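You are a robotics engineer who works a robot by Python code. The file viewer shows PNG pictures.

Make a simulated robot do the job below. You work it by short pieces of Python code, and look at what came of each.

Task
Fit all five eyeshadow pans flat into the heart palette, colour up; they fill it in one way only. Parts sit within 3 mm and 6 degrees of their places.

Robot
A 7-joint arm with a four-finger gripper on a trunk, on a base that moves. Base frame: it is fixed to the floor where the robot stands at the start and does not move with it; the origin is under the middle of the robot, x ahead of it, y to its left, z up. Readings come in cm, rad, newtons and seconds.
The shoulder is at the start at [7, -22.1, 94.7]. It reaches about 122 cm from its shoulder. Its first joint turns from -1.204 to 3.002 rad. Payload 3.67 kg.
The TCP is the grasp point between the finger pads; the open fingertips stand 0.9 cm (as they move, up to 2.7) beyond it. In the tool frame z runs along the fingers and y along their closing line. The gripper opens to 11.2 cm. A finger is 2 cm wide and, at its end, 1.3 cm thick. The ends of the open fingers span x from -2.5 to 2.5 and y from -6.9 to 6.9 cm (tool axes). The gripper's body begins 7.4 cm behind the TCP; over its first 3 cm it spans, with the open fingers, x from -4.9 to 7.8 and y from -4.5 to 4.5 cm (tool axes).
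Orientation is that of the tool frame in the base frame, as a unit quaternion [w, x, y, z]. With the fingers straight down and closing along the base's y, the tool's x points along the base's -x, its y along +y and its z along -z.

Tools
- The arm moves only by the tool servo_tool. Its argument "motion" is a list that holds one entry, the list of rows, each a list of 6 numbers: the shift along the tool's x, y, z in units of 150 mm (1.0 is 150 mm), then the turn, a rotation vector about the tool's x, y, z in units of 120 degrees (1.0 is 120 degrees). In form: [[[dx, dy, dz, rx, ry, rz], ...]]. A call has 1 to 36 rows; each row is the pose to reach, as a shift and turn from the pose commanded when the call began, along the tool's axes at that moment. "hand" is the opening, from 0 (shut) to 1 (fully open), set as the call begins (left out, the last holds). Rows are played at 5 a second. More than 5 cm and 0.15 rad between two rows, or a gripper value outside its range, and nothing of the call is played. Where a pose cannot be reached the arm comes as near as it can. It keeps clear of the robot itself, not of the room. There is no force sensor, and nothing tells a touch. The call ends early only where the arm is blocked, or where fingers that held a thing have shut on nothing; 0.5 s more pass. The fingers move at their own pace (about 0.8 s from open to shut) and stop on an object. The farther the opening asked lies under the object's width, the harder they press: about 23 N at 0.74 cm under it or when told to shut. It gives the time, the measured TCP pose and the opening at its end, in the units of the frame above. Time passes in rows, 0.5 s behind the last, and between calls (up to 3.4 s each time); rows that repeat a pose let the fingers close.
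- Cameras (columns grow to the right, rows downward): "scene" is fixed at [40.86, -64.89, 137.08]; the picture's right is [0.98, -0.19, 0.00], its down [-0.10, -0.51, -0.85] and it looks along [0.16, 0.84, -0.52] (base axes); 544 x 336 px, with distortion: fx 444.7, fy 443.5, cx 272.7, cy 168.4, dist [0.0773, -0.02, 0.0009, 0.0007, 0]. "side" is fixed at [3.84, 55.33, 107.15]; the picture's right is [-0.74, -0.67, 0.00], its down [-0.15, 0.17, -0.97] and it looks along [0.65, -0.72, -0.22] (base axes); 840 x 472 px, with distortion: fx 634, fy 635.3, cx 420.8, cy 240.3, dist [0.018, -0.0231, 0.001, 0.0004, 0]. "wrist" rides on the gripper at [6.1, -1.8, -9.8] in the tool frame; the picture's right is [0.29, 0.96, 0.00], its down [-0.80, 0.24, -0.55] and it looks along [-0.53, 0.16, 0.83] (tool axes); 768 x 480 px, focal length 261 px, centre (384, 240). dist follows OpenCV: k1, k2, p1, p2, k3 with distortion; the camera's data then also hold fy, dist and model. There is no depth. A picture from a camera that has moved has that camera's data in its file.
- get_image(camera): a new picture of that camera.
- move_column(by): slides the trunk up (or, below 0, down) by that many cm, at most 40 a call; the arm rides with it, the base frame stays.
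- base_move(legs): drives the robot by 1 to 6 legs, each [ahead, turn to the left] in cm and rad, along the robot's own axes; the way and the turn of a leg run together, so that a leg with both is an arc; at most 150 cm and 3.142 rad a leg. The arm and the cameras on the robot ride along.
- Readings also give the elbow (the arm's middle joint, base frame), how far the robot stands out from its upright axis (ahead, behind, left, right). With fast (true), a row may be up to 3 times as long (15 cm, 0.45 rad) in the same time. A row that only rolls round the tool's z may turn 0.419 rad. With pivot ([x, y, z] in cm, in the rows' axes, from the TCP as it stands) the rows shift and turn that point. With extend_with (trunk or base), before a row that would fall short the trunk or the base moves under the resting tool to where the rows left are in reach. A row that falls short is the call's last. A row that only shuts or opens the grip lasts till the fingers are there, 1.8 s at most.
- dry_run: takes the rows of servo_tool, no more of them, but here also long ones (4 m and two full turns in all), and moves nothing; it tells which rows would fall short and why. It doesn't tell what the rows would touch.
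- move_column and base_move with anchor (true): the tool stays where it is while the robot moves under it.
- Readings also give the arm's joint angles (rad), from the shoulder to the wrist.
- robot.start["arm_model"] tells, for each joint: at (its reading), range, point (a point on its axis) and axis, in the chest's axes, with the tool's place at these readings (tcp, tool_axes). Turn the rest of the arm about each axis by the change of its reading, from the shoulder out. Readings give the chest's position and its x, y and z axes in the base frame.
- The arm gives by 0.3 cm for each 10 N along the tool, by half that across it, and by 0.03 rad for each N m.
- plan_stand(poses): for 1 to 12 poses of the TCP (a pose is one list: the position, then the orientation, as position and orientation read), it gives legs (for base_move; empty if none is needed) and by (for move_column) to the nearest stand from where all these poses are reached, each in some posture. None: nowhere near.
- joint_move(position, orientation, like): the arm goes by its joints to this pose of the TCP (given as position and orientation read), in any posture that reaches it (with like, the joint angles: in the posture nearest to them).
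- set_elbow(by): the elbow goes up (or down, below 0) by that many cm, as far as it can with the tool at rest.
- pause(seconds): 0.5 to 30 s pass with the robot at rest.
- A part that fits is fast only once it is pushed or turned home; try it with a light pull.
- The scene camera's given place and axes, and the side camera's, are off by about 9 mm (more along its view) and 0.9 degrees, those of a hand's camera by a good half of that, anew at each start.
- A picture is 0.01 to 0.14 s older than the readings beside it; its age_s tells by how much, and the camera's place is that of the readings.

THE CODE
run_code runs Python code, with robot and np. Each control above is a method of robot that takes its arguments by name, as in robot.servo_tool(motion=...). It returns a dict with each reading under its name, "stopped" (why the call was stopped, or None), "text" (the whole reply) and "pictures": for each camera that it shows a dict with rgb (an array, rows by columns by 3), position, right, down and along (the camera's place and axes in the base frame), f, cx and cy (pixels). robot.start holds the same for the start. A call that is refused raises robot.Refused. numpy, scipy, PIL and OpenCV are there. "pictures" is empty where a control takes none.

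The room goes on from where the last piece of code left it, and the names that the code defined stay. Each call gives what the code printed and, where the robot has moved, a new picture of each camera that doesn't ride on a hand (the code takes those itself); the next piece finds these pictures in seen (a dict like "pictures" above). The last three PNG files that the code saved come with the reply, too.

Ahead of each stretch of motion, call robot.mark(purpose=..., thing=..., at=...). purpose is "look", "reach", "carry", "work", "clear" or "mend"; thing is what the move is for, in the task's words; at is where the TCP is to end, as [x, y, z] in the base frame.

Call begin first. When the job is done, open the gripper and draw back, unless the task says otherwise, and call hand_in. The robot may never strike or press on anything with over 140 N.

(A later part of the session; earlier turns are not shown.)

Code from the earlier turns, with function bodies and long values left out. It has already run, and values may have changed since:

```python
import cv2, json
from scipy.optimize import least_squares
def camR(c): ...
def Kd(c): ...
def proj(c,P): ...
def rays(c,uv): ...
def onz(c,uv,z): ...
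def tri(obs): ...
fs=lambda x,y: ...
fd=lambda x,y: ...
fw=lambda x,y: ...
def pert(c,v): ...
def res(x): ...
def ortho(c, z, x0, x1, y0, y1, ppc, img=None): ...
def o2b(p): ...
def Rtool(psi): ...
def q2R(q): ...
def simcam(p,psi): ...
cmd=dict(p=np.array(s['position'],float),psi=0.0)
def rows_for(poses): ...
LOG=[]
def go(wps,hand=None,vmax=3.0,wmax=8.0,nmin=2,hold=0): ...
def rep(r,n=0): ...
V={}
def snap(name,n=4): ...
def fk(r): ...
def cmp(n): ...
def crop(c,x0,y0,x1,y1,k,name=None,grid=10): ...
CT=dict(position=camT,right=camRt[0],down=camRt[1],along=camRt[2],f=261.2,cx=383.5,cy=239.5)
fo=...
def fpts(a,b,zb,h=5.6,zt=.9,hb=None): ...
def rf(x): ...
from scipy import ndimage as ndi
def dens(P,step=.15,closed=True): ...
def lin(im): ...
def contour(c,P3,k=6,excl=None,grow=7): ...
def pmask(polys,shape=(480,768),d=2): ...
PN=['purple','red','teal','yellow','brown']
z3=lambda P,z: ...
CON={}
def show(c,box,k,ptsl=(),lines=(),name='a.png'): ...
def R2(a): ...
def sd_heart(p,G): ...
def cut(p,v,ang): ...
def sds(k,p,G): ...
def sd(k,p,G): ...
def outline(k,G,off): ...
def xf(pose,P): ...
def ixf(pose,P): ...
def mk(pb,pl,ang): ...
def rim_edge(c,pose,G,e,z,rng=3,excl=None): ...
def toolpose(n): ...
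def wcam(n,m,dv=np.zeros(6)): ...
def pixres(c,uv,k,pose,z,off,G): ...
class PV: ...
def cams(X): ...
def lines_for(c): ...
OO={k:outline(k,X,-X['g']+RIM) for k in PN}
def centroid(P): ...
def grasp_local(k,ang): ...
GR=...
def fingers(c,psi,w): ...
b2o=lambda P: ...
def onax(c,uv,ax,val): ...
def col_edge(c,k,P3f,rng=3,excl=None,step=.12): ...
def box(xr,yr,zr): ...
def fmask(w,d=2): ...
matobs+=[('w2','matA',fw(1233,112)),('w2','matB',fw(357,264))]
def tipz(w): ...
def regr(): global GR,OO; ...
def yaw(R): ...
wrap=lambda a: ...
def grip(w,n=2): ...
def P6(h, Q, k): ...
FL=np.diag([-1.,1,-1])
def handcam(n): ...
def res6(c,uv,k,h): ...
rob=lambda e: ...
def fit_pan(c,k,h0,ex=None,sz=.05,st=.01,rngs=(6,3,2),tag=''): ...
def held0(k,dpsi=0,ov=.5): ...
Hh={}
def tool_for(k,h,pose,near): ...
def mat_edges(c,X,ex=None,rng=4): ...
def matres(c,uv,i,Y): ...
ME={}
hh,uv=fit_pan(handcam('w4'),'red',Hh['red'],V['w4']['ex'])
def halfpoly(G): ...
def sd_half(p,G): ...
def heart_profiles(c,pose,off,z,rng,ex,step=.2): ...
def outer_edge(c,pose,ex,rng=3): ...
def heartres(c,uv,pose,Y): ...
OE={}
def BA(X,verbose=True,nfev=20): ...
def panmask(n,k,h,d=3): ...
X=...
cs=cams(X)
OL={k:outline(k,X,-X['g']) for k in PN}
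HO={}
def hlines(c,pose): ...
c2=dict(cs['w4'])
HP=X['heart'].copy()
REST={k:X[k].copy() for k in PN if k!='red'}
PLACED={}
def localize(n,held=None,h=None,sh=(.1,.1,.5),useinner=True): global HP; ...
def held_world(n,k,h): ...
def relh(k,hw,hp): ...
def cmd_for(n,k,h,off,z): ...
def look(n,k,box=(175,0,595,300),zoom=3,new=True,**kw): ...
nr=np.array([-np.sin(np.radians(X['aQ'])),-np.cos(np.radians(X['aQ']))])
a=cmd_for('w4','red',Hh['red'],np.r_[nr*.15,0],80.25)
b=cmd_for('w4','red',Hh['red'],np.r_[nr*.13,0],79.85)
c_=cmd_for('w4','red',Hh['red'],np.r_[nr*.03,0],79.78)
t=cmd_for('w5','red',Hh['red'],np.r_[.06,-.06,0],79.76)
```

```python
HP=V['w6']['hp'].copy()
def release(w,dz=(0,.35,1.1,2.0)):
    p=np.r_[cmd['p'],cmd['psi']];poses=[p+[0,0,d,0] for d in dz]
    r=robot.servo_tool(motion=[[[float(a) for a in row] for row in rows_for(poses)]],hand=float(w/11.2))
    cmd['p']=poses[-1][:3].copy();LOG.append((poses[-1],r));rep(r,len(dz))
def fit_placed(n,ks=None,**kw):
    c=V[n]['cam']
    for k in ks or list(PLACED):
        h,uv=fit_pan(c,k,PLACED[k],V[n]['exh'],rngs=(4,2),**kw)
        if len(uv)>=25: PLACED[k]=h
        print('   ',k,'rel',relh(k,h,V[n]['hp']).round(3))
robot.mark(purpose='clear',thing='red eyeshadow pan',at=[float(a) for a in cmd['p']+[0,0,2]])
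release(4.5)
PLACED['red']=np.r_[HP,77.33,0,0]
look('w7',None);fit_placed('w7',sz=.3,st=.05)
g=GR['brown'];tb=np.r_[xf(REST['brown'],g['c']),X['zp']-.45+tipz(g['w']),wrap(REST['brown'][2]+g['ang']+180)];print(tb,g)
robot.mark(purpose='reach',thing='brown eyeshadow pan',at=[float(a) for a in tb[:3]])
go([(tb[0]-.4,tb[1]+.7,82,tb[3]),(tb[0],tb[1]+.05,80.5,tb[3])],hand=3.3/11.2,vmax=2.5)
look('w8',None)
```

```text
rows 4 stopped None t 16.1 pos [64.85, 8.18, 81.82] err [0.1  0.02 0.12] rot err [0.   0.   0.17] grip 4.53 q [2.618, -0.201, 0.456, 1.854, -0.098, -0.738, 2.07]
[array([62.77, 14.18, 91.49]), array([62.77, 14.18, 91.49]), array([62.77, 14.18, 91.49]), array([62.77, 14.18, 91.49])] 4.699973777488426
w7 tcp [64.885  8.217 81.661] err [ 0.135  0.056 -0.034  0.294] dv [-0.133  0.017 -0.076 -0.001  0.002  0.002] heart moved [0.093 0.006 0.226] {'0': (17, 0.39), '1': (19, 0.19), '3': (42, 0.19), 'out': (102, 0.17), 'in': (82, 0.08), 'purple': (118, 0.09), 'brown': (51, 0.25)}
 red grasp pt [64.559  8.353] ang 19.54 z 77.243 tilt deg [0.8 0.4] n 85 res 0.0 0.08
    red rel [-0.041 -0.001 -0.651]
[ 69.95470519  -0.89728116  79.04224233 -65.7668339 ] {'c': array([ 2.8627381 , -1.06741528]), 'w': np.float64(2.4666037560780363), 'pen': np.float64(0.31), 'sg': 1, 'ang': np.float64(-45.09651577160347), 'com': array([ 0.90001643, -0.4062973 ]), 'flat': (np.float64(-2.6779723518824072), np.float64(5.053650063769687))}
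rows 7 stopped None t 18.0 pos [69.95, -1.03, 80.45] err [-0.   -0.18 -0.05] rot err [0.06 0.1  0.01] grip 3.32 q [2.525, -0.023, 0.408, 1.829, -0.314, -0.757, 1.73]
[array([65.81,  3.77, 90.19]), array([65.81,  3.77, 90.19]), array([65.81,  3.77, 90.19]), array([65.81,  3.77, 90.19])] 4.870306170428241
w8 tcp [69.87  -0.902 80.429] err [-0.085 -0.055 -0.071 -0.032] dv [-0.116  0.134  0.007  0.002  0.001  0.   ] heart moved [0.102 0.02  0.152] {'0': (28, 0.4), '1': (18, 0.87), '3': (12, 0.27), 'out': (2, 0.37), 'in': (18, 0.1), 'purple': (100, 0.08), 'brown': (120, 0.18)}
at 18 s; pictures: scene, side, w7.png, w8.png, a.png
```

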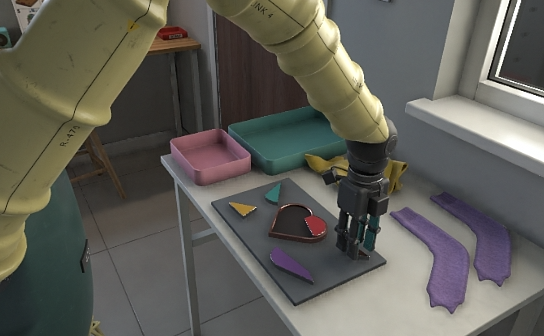

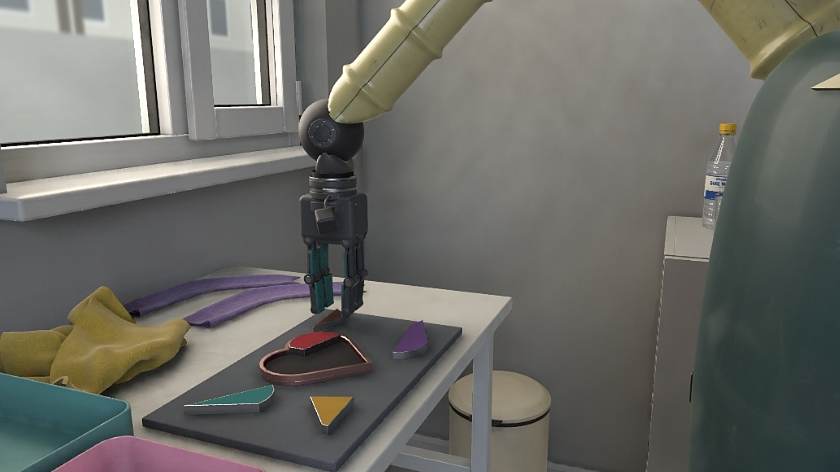

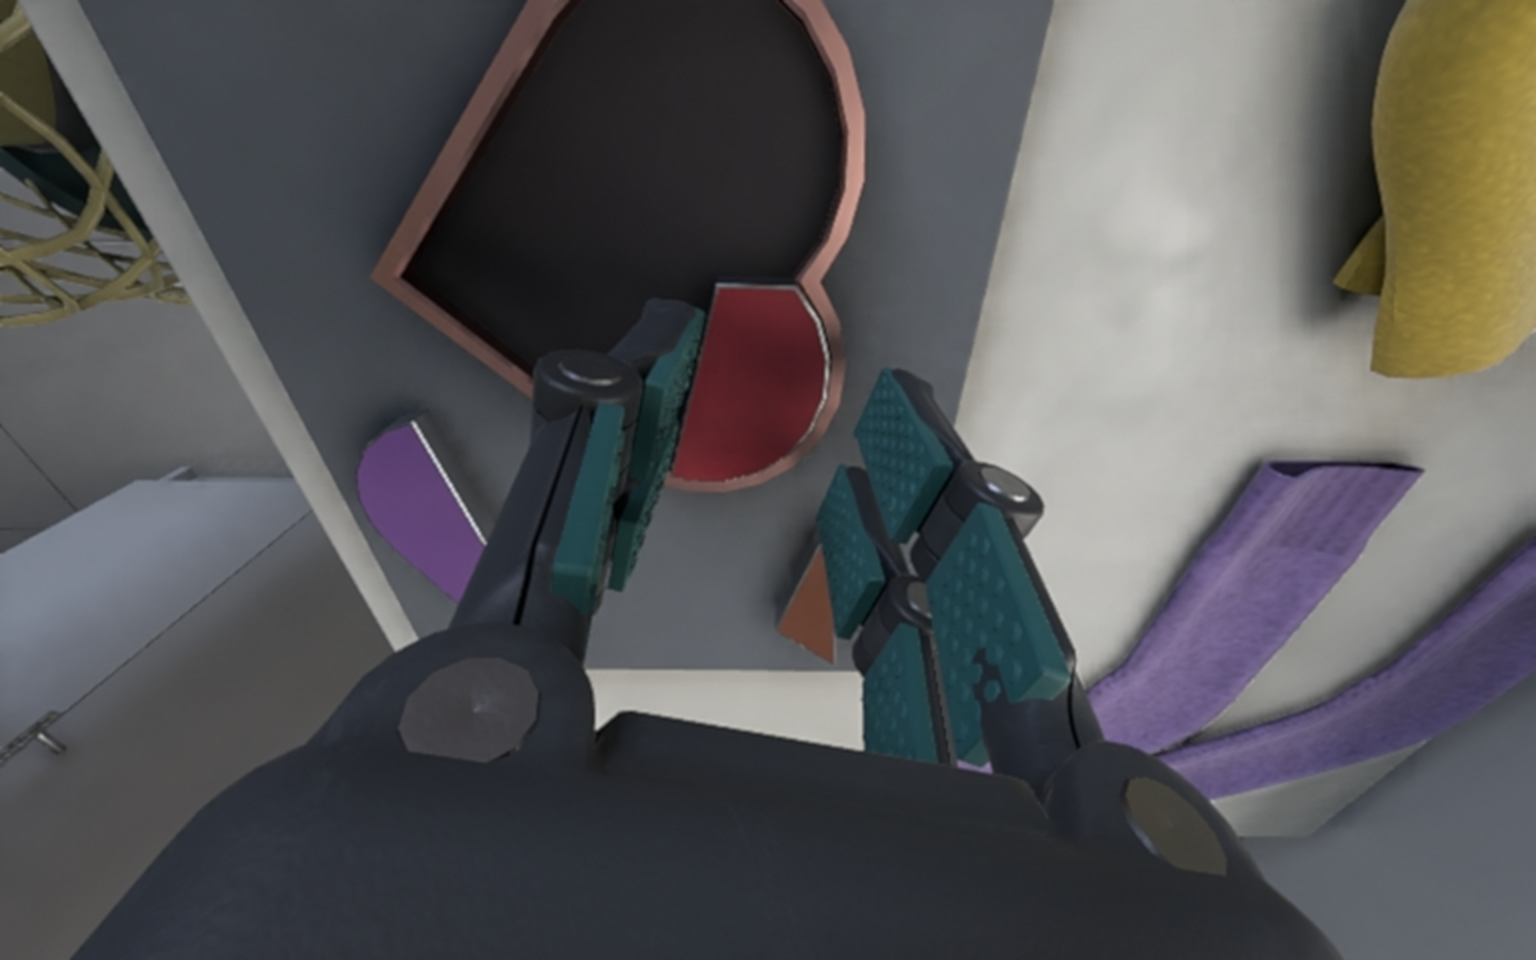

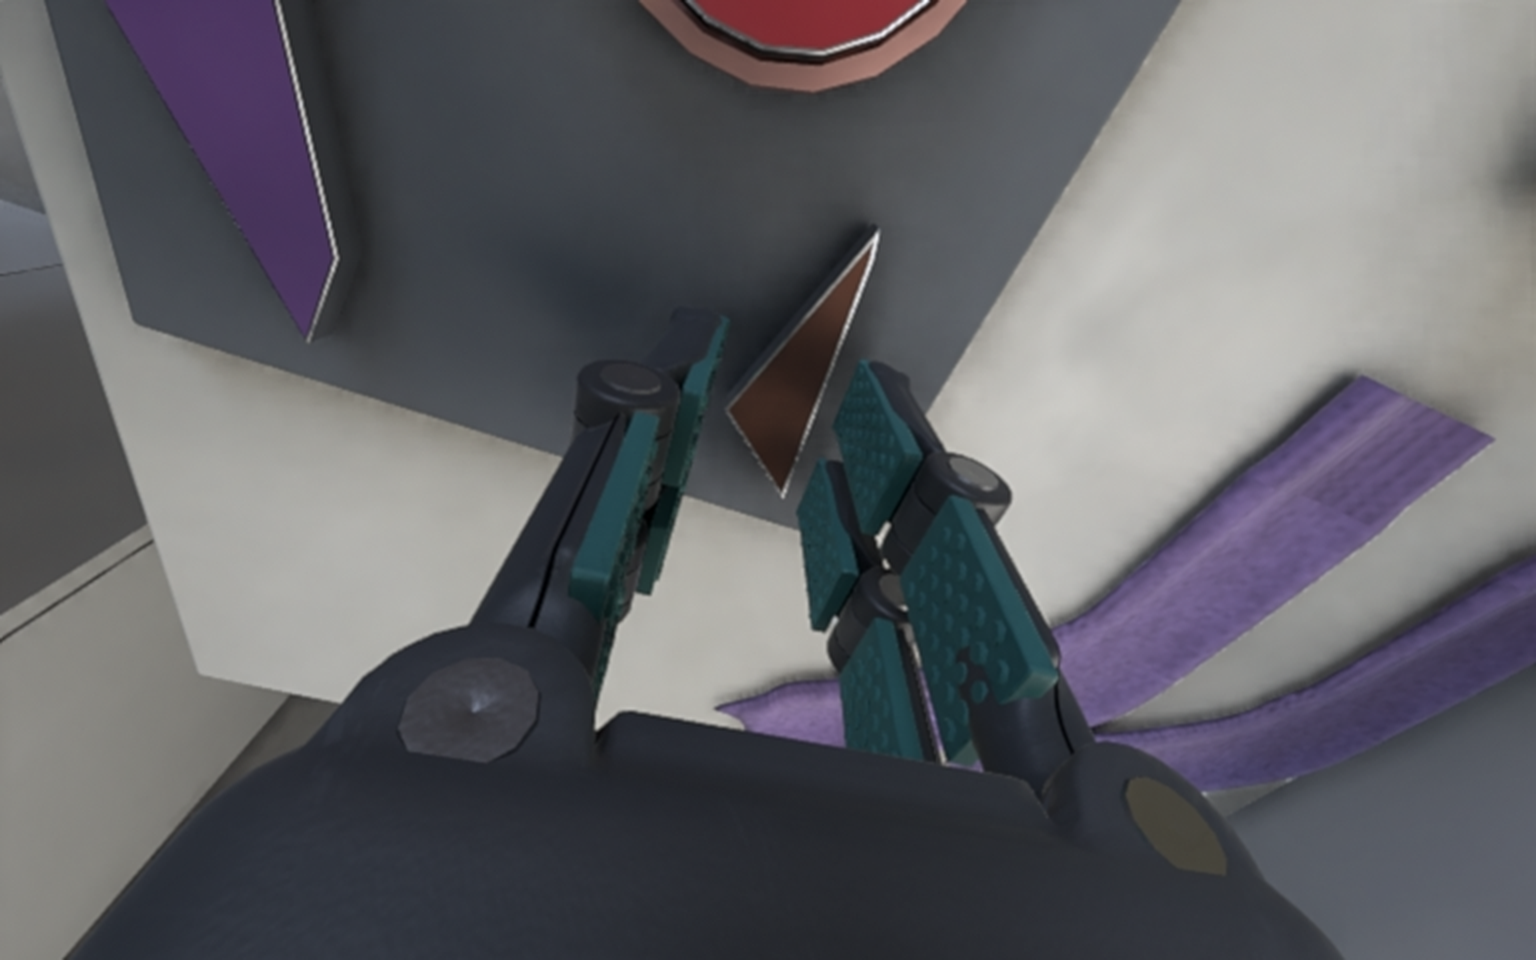

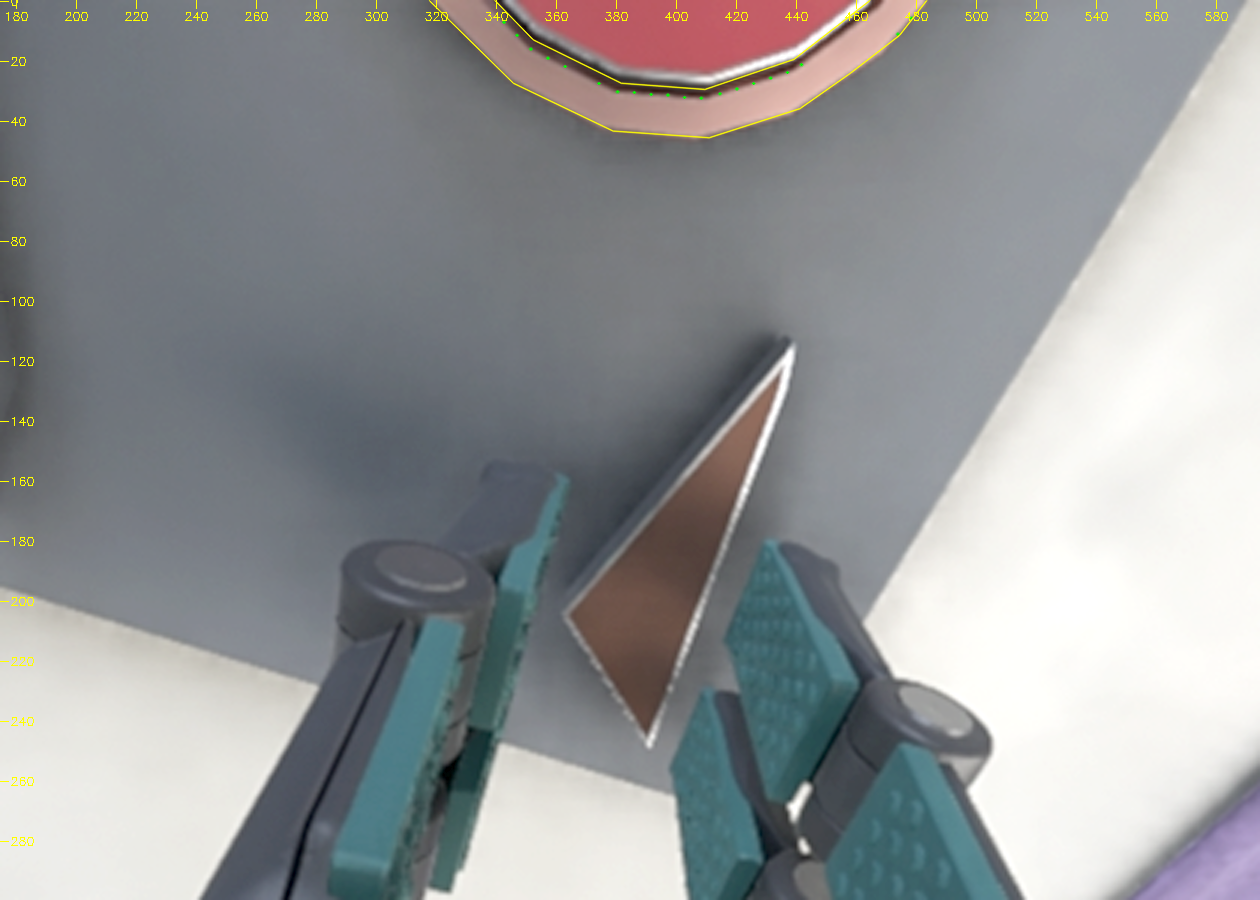

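```python
HP=V['w7']['hp'].copy()
def fixcam(n,a): 
    c=dict(cs[a[0] if a=='scene' else 'd']);c['rgb']=V[n][a]['rgb'];return c
h,uv=fit_pan(fixcam('w8','side'),'red',PLACED['red'],None,sz=.3,st=.01,rngs=(2,2))
def pick(k,n,flip,ov=.45,sq=.55):
    g=GR[k];c=V[n]['cam'];h,uv=fit_pan(c,k,np.r_[REST[k],X['zp'],0,0],V[n]['exh'],sz=.02,st=.002,rngs=(3,2))
    gc=g['c']+R2(g['ang'])@[0,-g['sg']*g['pen']/2];w=g['w']-g['pen']
    psi=h[2]+g['ang']+flip;psi=cmd['psi']+wrap(psi-cmd['psi'])
    t=np.r_[xf(h[:3],gc),X['zp']-ov+tipz(w),psi];print('target',t)
    go([t-V[n]['err']*[.6,.6,1,.6]],vmax=1.0);grip(w-sq)
    a=-g['ang']-flip;Hh[k]=np.r_[-R2(a)@gc,a,-tipz(w)+ov,0,0];REST.pop(k)
pick('brown','w8',180)
look('w9','brown',box=(280,100,480,300),zoom=5)
crop(V['w9']['side'],280,260,400,360,9,'b.png')
```

```text
red grasp pt [64.475  8.438] ang 19.23 z 77.384 tilt deg [0.8 0.1] n 158 res 0.01 0.07
 brown grasp pt [69.964 -0.915] ang 159.85 z 76.807 tilt deg [-0.  0.] n 144 res -0.09 0.17
target [ 70.10467209  -0.85015198  79.02988236 -65.24356805]
rows 4 stopped None t 19.2 pos [70.22, -0.83, 79.06] err [ 0.06 -0.01 -0.04] rot err [-0.1   0.06 -0.03] grip 3.32 q [2.505, -0.03, 0.401, 1.824, -0.318, -0.738, 1.723]
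rows 2 stopped None t 20.3 pos [70.11, -0.91, 78.97] err [-0.05 -0.09 -0.13] rot err [-0.03  0.16 -0.03] grip 2.19 q [2.505, -0.03, 0.401, 1.826, -0.318, -0.738, 1.723]
[array([65.94,  3.91, 88.83]), array([65.94,  3.91, 88.83]), array([65.94,  3.91, 88.83]), array([65.94,  3.91, 88.83])] 4.382530381944444
held brown grasp pt [ 0.006 -0.161] ang -135.14 z -2.265 tilt deg [-0.2 -0.1] n 83 res -0.13 0.18
w9 tcp [70.098 -0.85  78.99 ] err [-0.058 -0.033 -0.111  0.015] dv [-0.051 -0.003 -0.063  0.     0.001  0.001] heart moved [0.071 0.015 0.216] {'0': (26, 0.19), '1': (19, 0.12), '3': (4, 0.4), 'in': (13, 0.06), 'purple': (92, 0.1)}
HELD rel. to its place [  8.569 -10.706 139.469] top z 76.725 tilt [-0.4  0.4]
at 20 s; pictures: scene, side, w9.png, a.png, b.png
```

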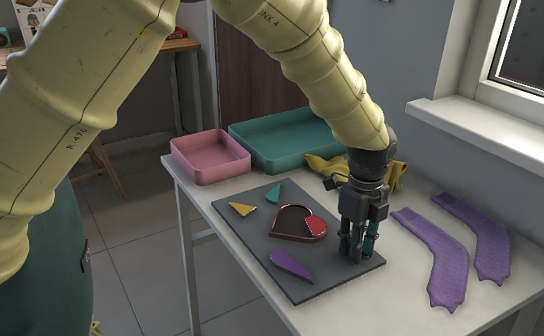

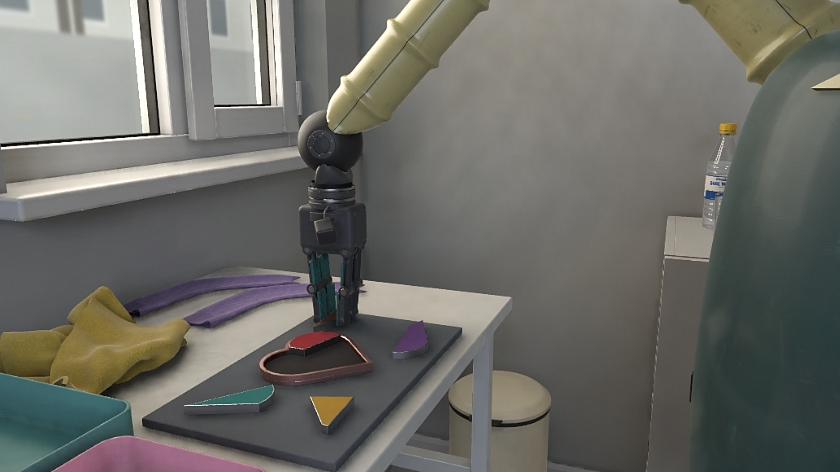

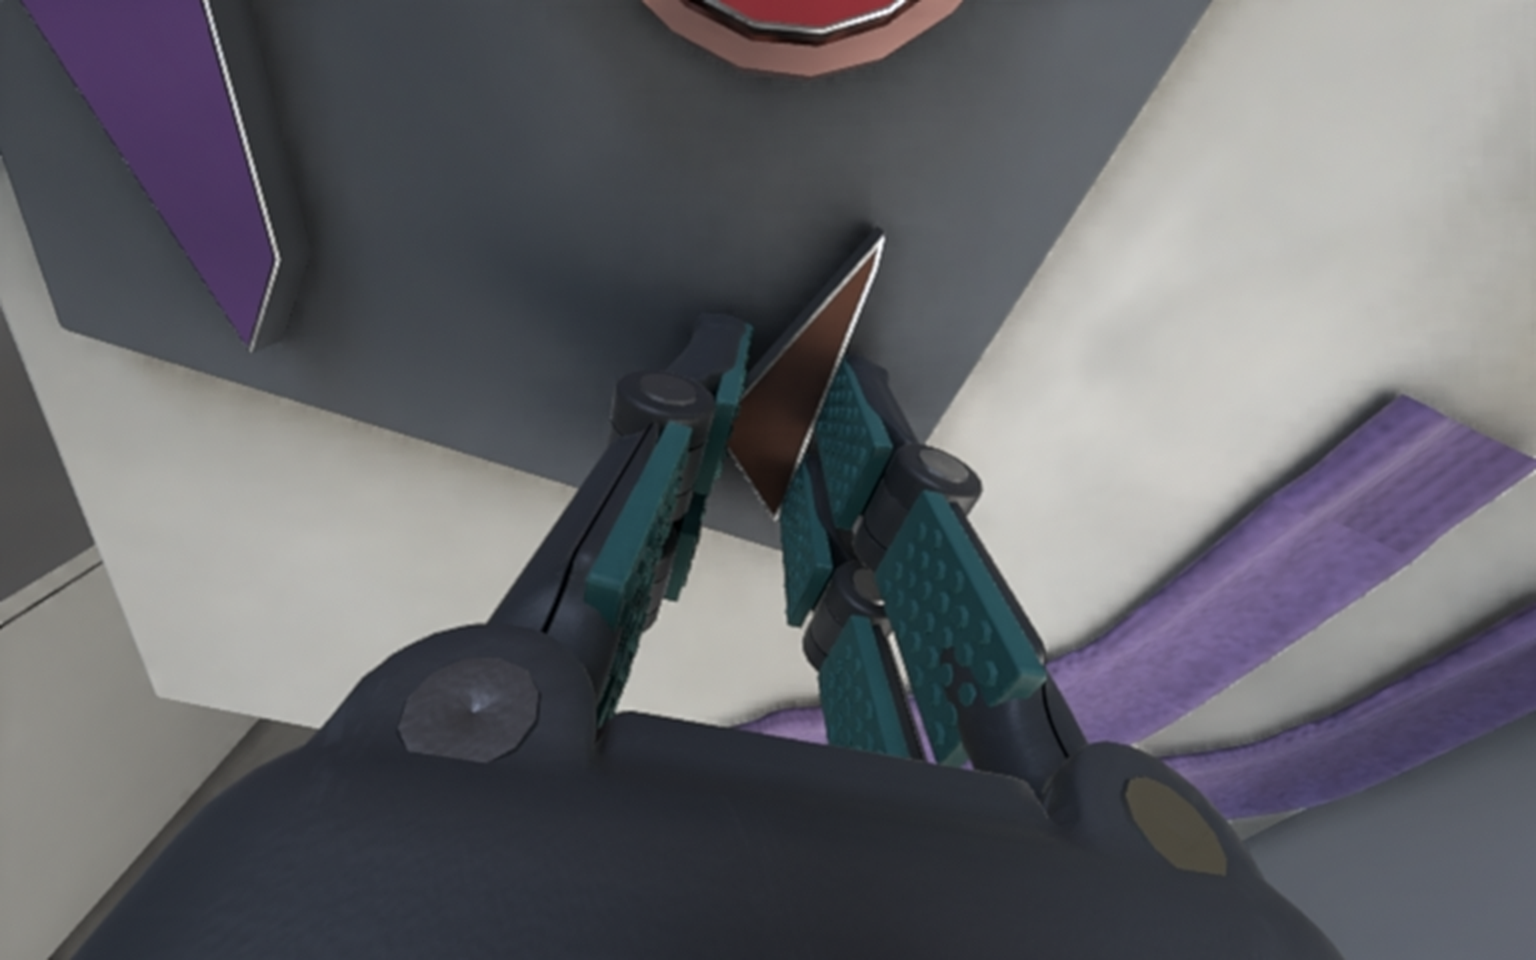

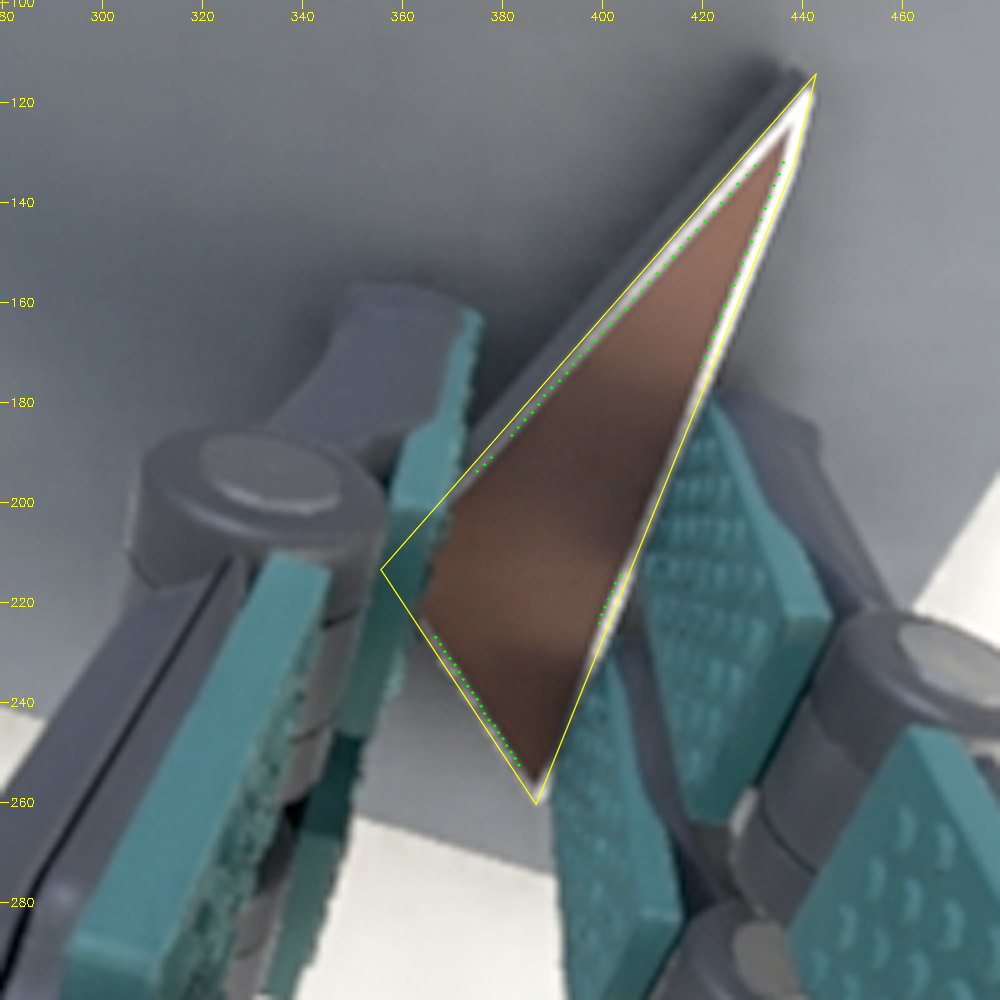

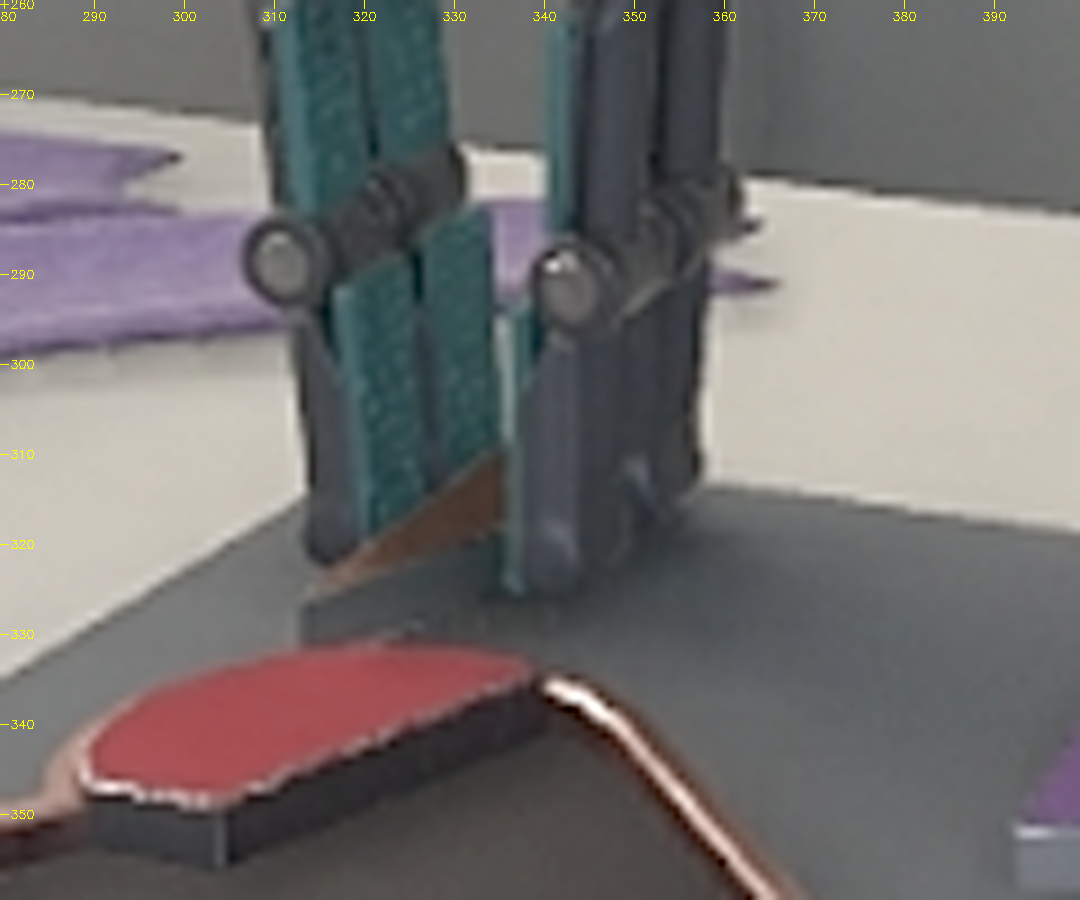

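```python
def fit_pan(c,k,h0,ex=None,sz=.015,st=.01,rngs=(6,3,2),tag=''):
    h=np.r_[h0,0.]
    for rng in rngs:
        uv=col_edge(c,k,lambda Q:P6(h,Q,k),rng=rng,excl=ex,step=.1)
        if len(uv)<10: print(k,'not seen');return h[:6],uv
        so=least_squares(lambda q:np.r_[rob((res6(c,uv,k,q)-q[6])/(1 if rng<=3 else 4)),(q[3]-h0[3])/sz,(q[4:6]-h0[4:6])/st,(q[:3]-h0[:3])/[1,1,10],q[6]/.2],h);h=so.x
    e=res6(c,uv,k,h)-h[6];print(tag,k,'grasp pt',xf(h[:3],GR[k]['c']).round(3),'ang',round(h[2],2),'z',round(h[3],3),'tilt deg',np.degrees(h[4:6]).round(1),'n',len(uv),'bias',h[6].round(2),'res',np.median(abs(e)).round(2))
    return h[:6],uv
def set_hold(n,k):
    Hh[k][3]=X['zp']-V[n]['cam']['tp'][2];Hh[k][4:]=0
    Hh[k],_=fit_pan(handcam(n),k,Hh[k],V[n]['ex'],rngs=(3,2),st=.005)
def carry(k,psi_near,off,zh=80.7,ztop=83):
    c0=centroid(OO[k]);pose=np.r_[xf(HP,np.array(off)),HP[2]]
    tp=tool_for(k,Hh[k],pose,psi_near);print(tp)
    robot.mark(purpose='carry',thing=k+' eyeshadow pan',at=[float(tp[0]),float(tp[1]),79.8])
    p=cmd['p'].copy();ps=cmd['psi']
    go([(p[0],p[1],p[2]+2.0,ps),((p[0]+tp[0])/2,(p[1]+tp[1])/2,ztop,(ps+tp[2])/2),(tp[0],tp[1],zh+1,tp[2]),(tp[0],tp[1],zh,tp[2])],vmax=1.8,wmax=8.4)
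set_hold('w9','brown')
print(robot.dry_run(motion=[rows_for([(70,-.8,81,-65),(67,1,83,-10),(64,3.5,83,45),(60,6,83,100),(57.6,7.8,81,155),(57.6,7.8,79.7,155)])])['text'])
carry('brown',155,(.25,.1))
look('w10','brown',box=(200,50,620,370))
crop(V['w10']['side'],250,280,390,390,9,'b.png')
```

```text
brown grasp pt [-0.042 -0.178] ang -135.28 z -2.179 tilt deg [-0. -0.] n 82 bias -0.26 res 0.15
every row is in reach
[ 57.67031798   7.93978438 155.47996357]
rows 31 stopped None t 26.9 pos [57.81, 7.87, 80.77] err [ 0.14 -0.07  0.07] rot err [-0.27 -0.18 -0.19] grip 2.19 q [2.149, 0.335, 1.127, 2.021, -1.148, -1.159, -1.239]
[array([63.97,  6.96, 90.57]), array([63.97,  6.96, 90.57]), array([63.97,  6.96, 90.57]), array([63.97,  6.96, 90.57])] 5.111099356192129
held brown grasp pt [-0.069 -0.149] ang -134.94 z -2.18 tilt deg [-0.2 -0. ] n 86 bias -0.14 res 0.14
w10 tcp [57.724  7.844 80.693] err [ 0.054 -0.095 -0.007 -0.232] dv [ 0.055  0.038 -0.103 -0.001  0.001 -0.   ] heart moved [ 0.09  -0.008  0.179] {'0': (18, 0.71), '1': (17, 0.21), '2': (28, 0.15), '3': (29, 0.19), 'out': (103, 0.31), 'in': (83, 0.24), 'purple': (161, 0.07), 'teal': (150, 0.11)}
HELD rel. to its place [ 0.28  -0.042  0.16 ] top z 78.512 tilt [ 0.3 -0.3]
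at 27 s; pictures: scene, side, w10.png, a.png, b.png
```

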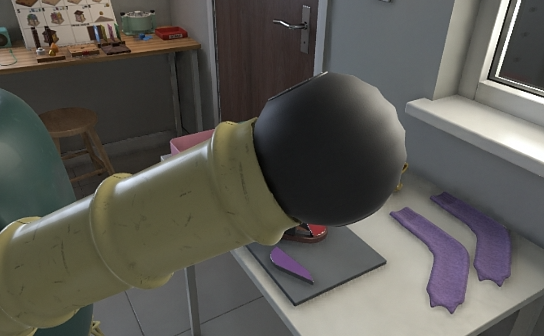

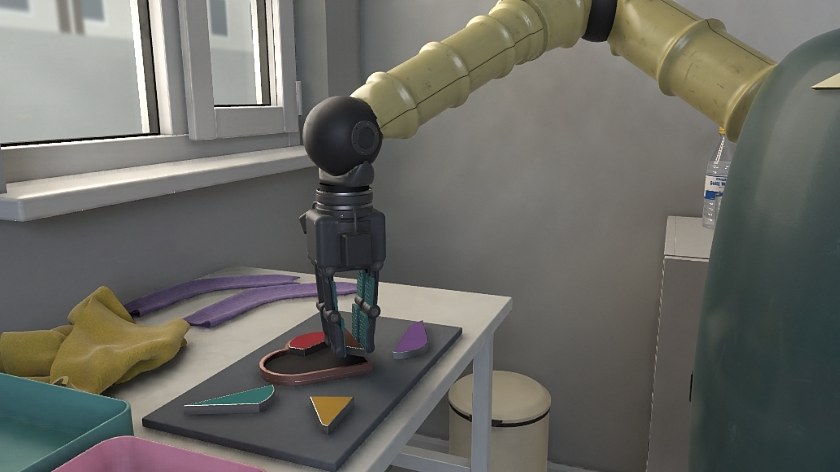

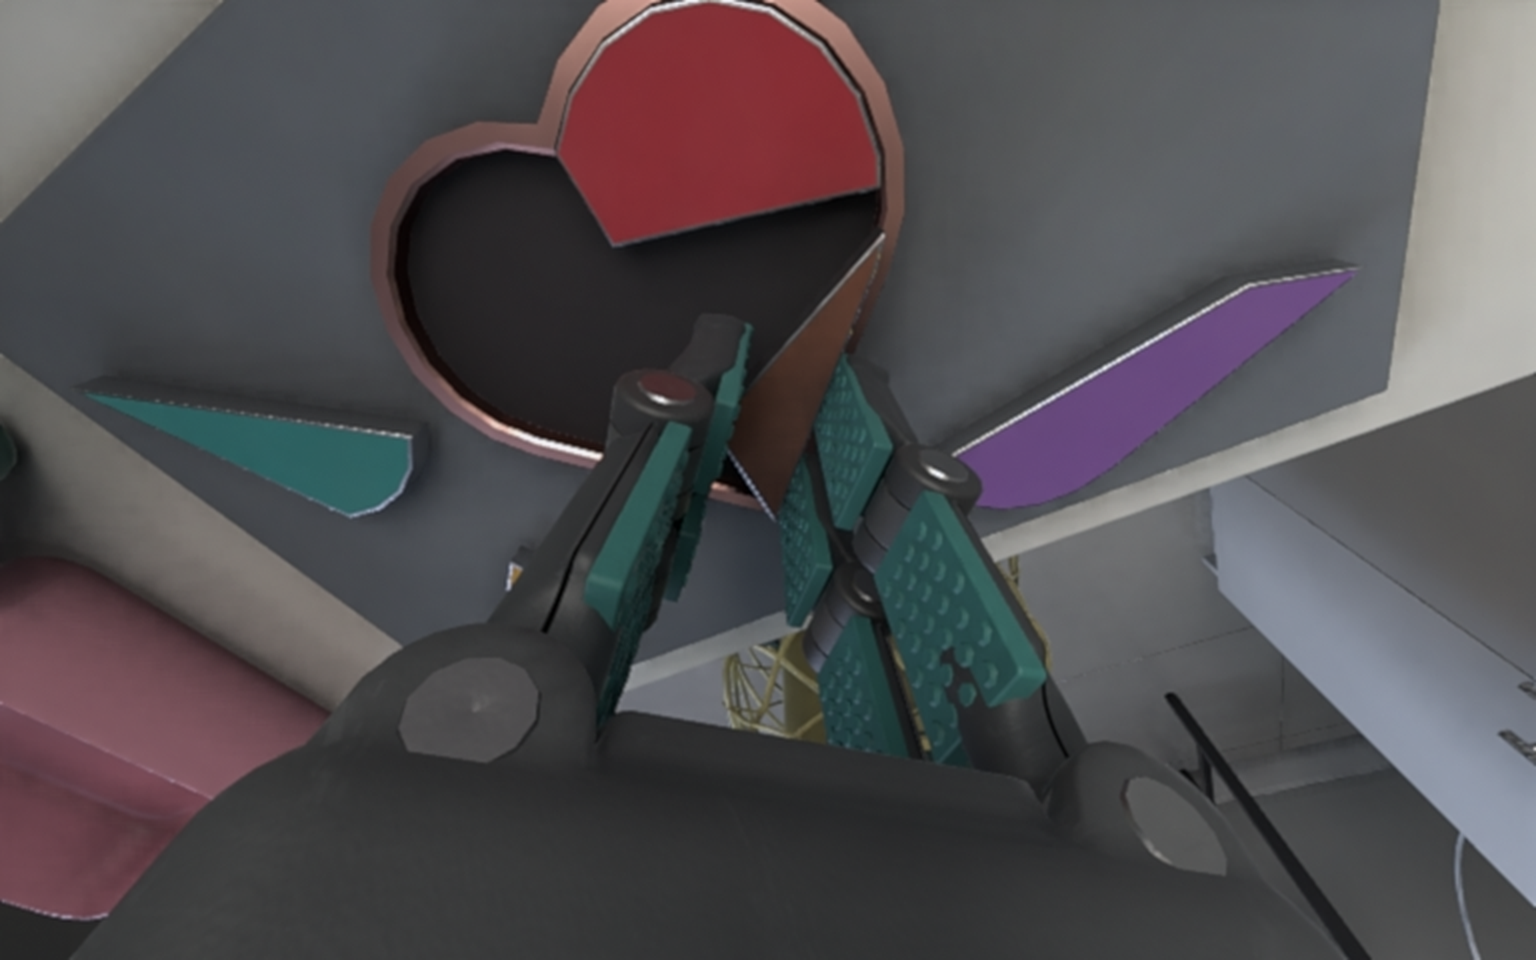

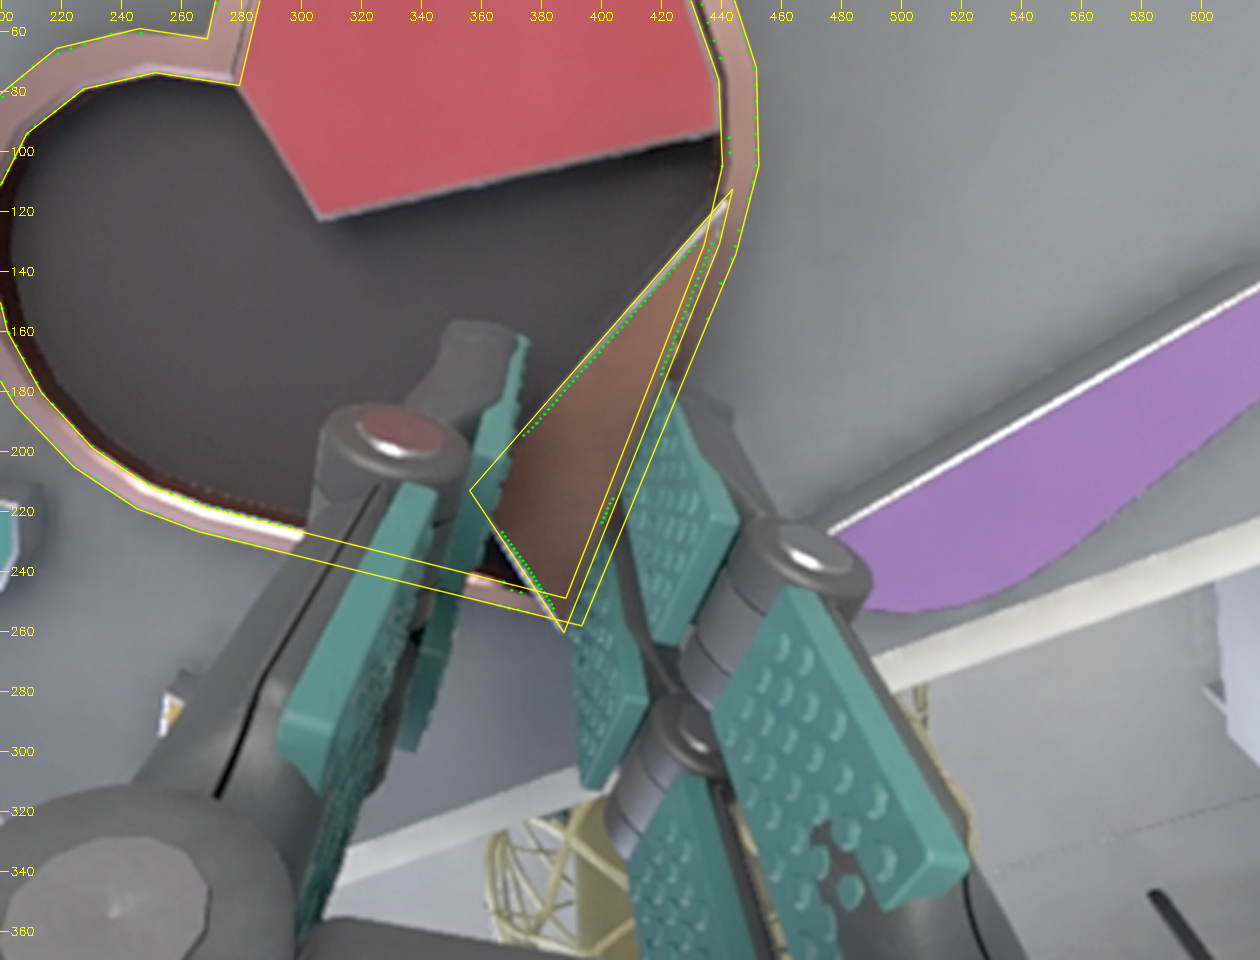

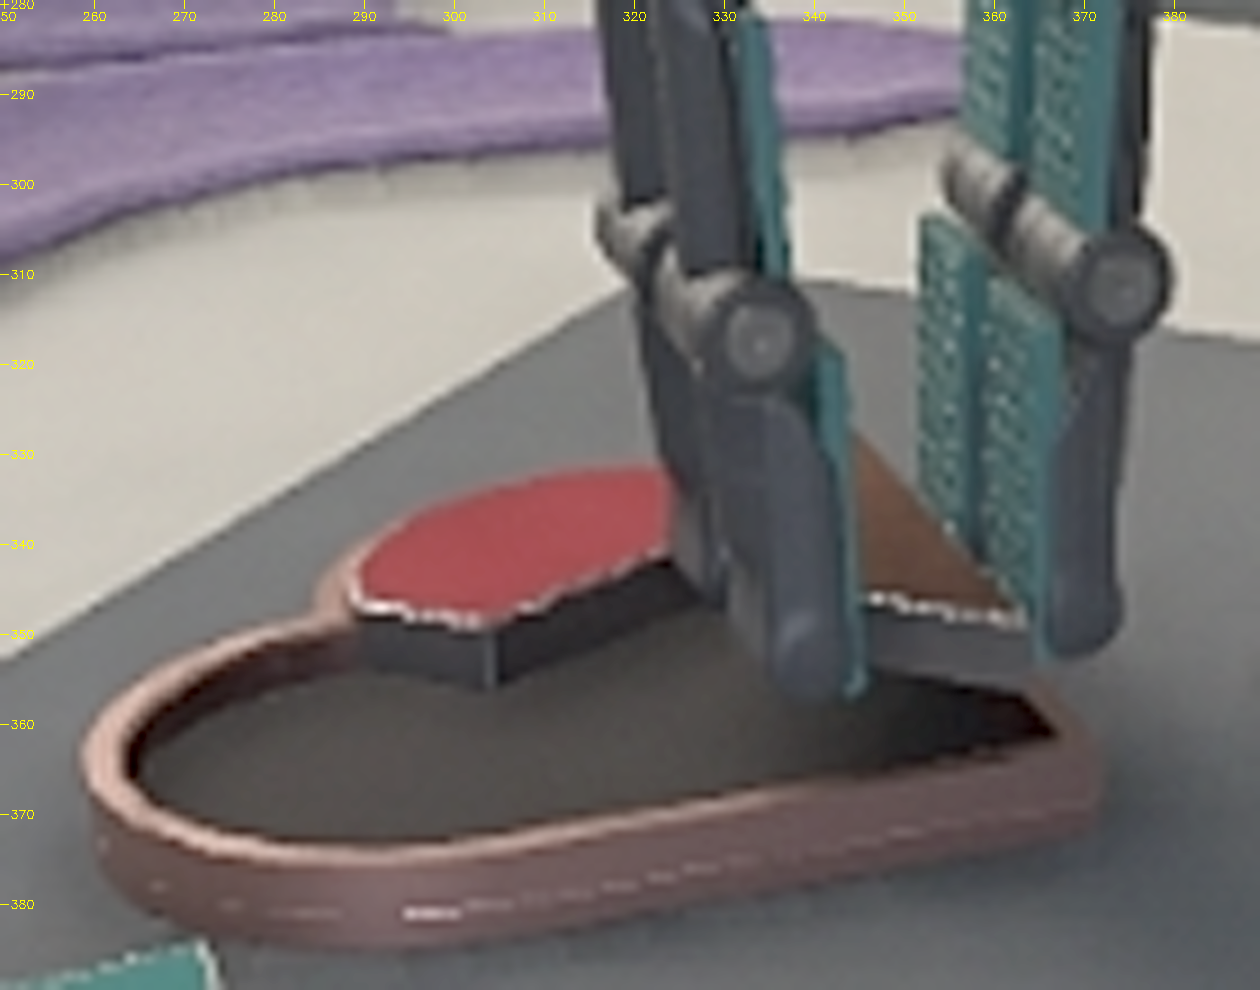

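```python
print(LOG[-1][1]['elbow'])
PLACED['red'][3]=77.33;PLACED['red'][4:]=0;fit_placed('w10',sz=.1)
k='brown';n='w10'
go([cmd_for(n,k,Hh[k],np.r_[.22,.06,0],80.2),cmd_for(n,k,Hh[k],np.r_[.18,.05,0],79.78),cmd_for(n,k,Hh[k],np.r_[0,-.02,0],79.74)],vmax=.4)
look('w11','brown',box=(200,50,620,370))
crop(V['w11']['side'],250,280,390,390,9,'b.png')
```

```text
[49.71, -36.21, 121.0]
 red grasp pt [64.559  8.355] ang 19.37 z 77.294 tilt deg [ 0.2 -0.2] n 140 bias 0.06 res 0.09
    red rel [-0.029  0.022 -0.778]
rows 5 stopped None t 28.2 pos [57.43, 7.76, 79.95] err [ 0.03 -0.11  0.2 ] rot err [-0.11  0.02 -0.14] grip 2.19 q [2.143, 0.332, 1.117, 2.03, -1.157, -1.145, -1.227]
[array([63.75,  6.86, 89.69]), array([63.75,  6.86, 89.69]), array([63.75,  6.86, 89.69]), array([63.75,  6.86, 89.69])] 5.806386537905093
held brown grasp pt [-0.07  -0.149] ang -134.89 z -2.182 tilt deg [-0.3  0. ] n 85 bias -0.13 res 0.12
w11 tcp [57.475  7.824 79.852] err [ 0.074 -0.043  0.105 -0.211] dv [ 0.015  0.093 -0.059  0.     0.001  0.001] heart moved [ 0.095 -0.005  0.19 ] {'0': (17, 1.11), '1': (11, 0.63), '2': (26, 0.1), '3': (30, 0.2), 'out': (109, 0.28), 'in': (78, 0.19), 'purple': (166, 0.06), 'teal': (150, 0.1)}
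HELD rel. to its place [0.034 0.022 0.058] top z 77.67 tilt [ 0.5 -0.3]
at 28 s; pictures: scene, side, w11.png, a.png, b.png
```

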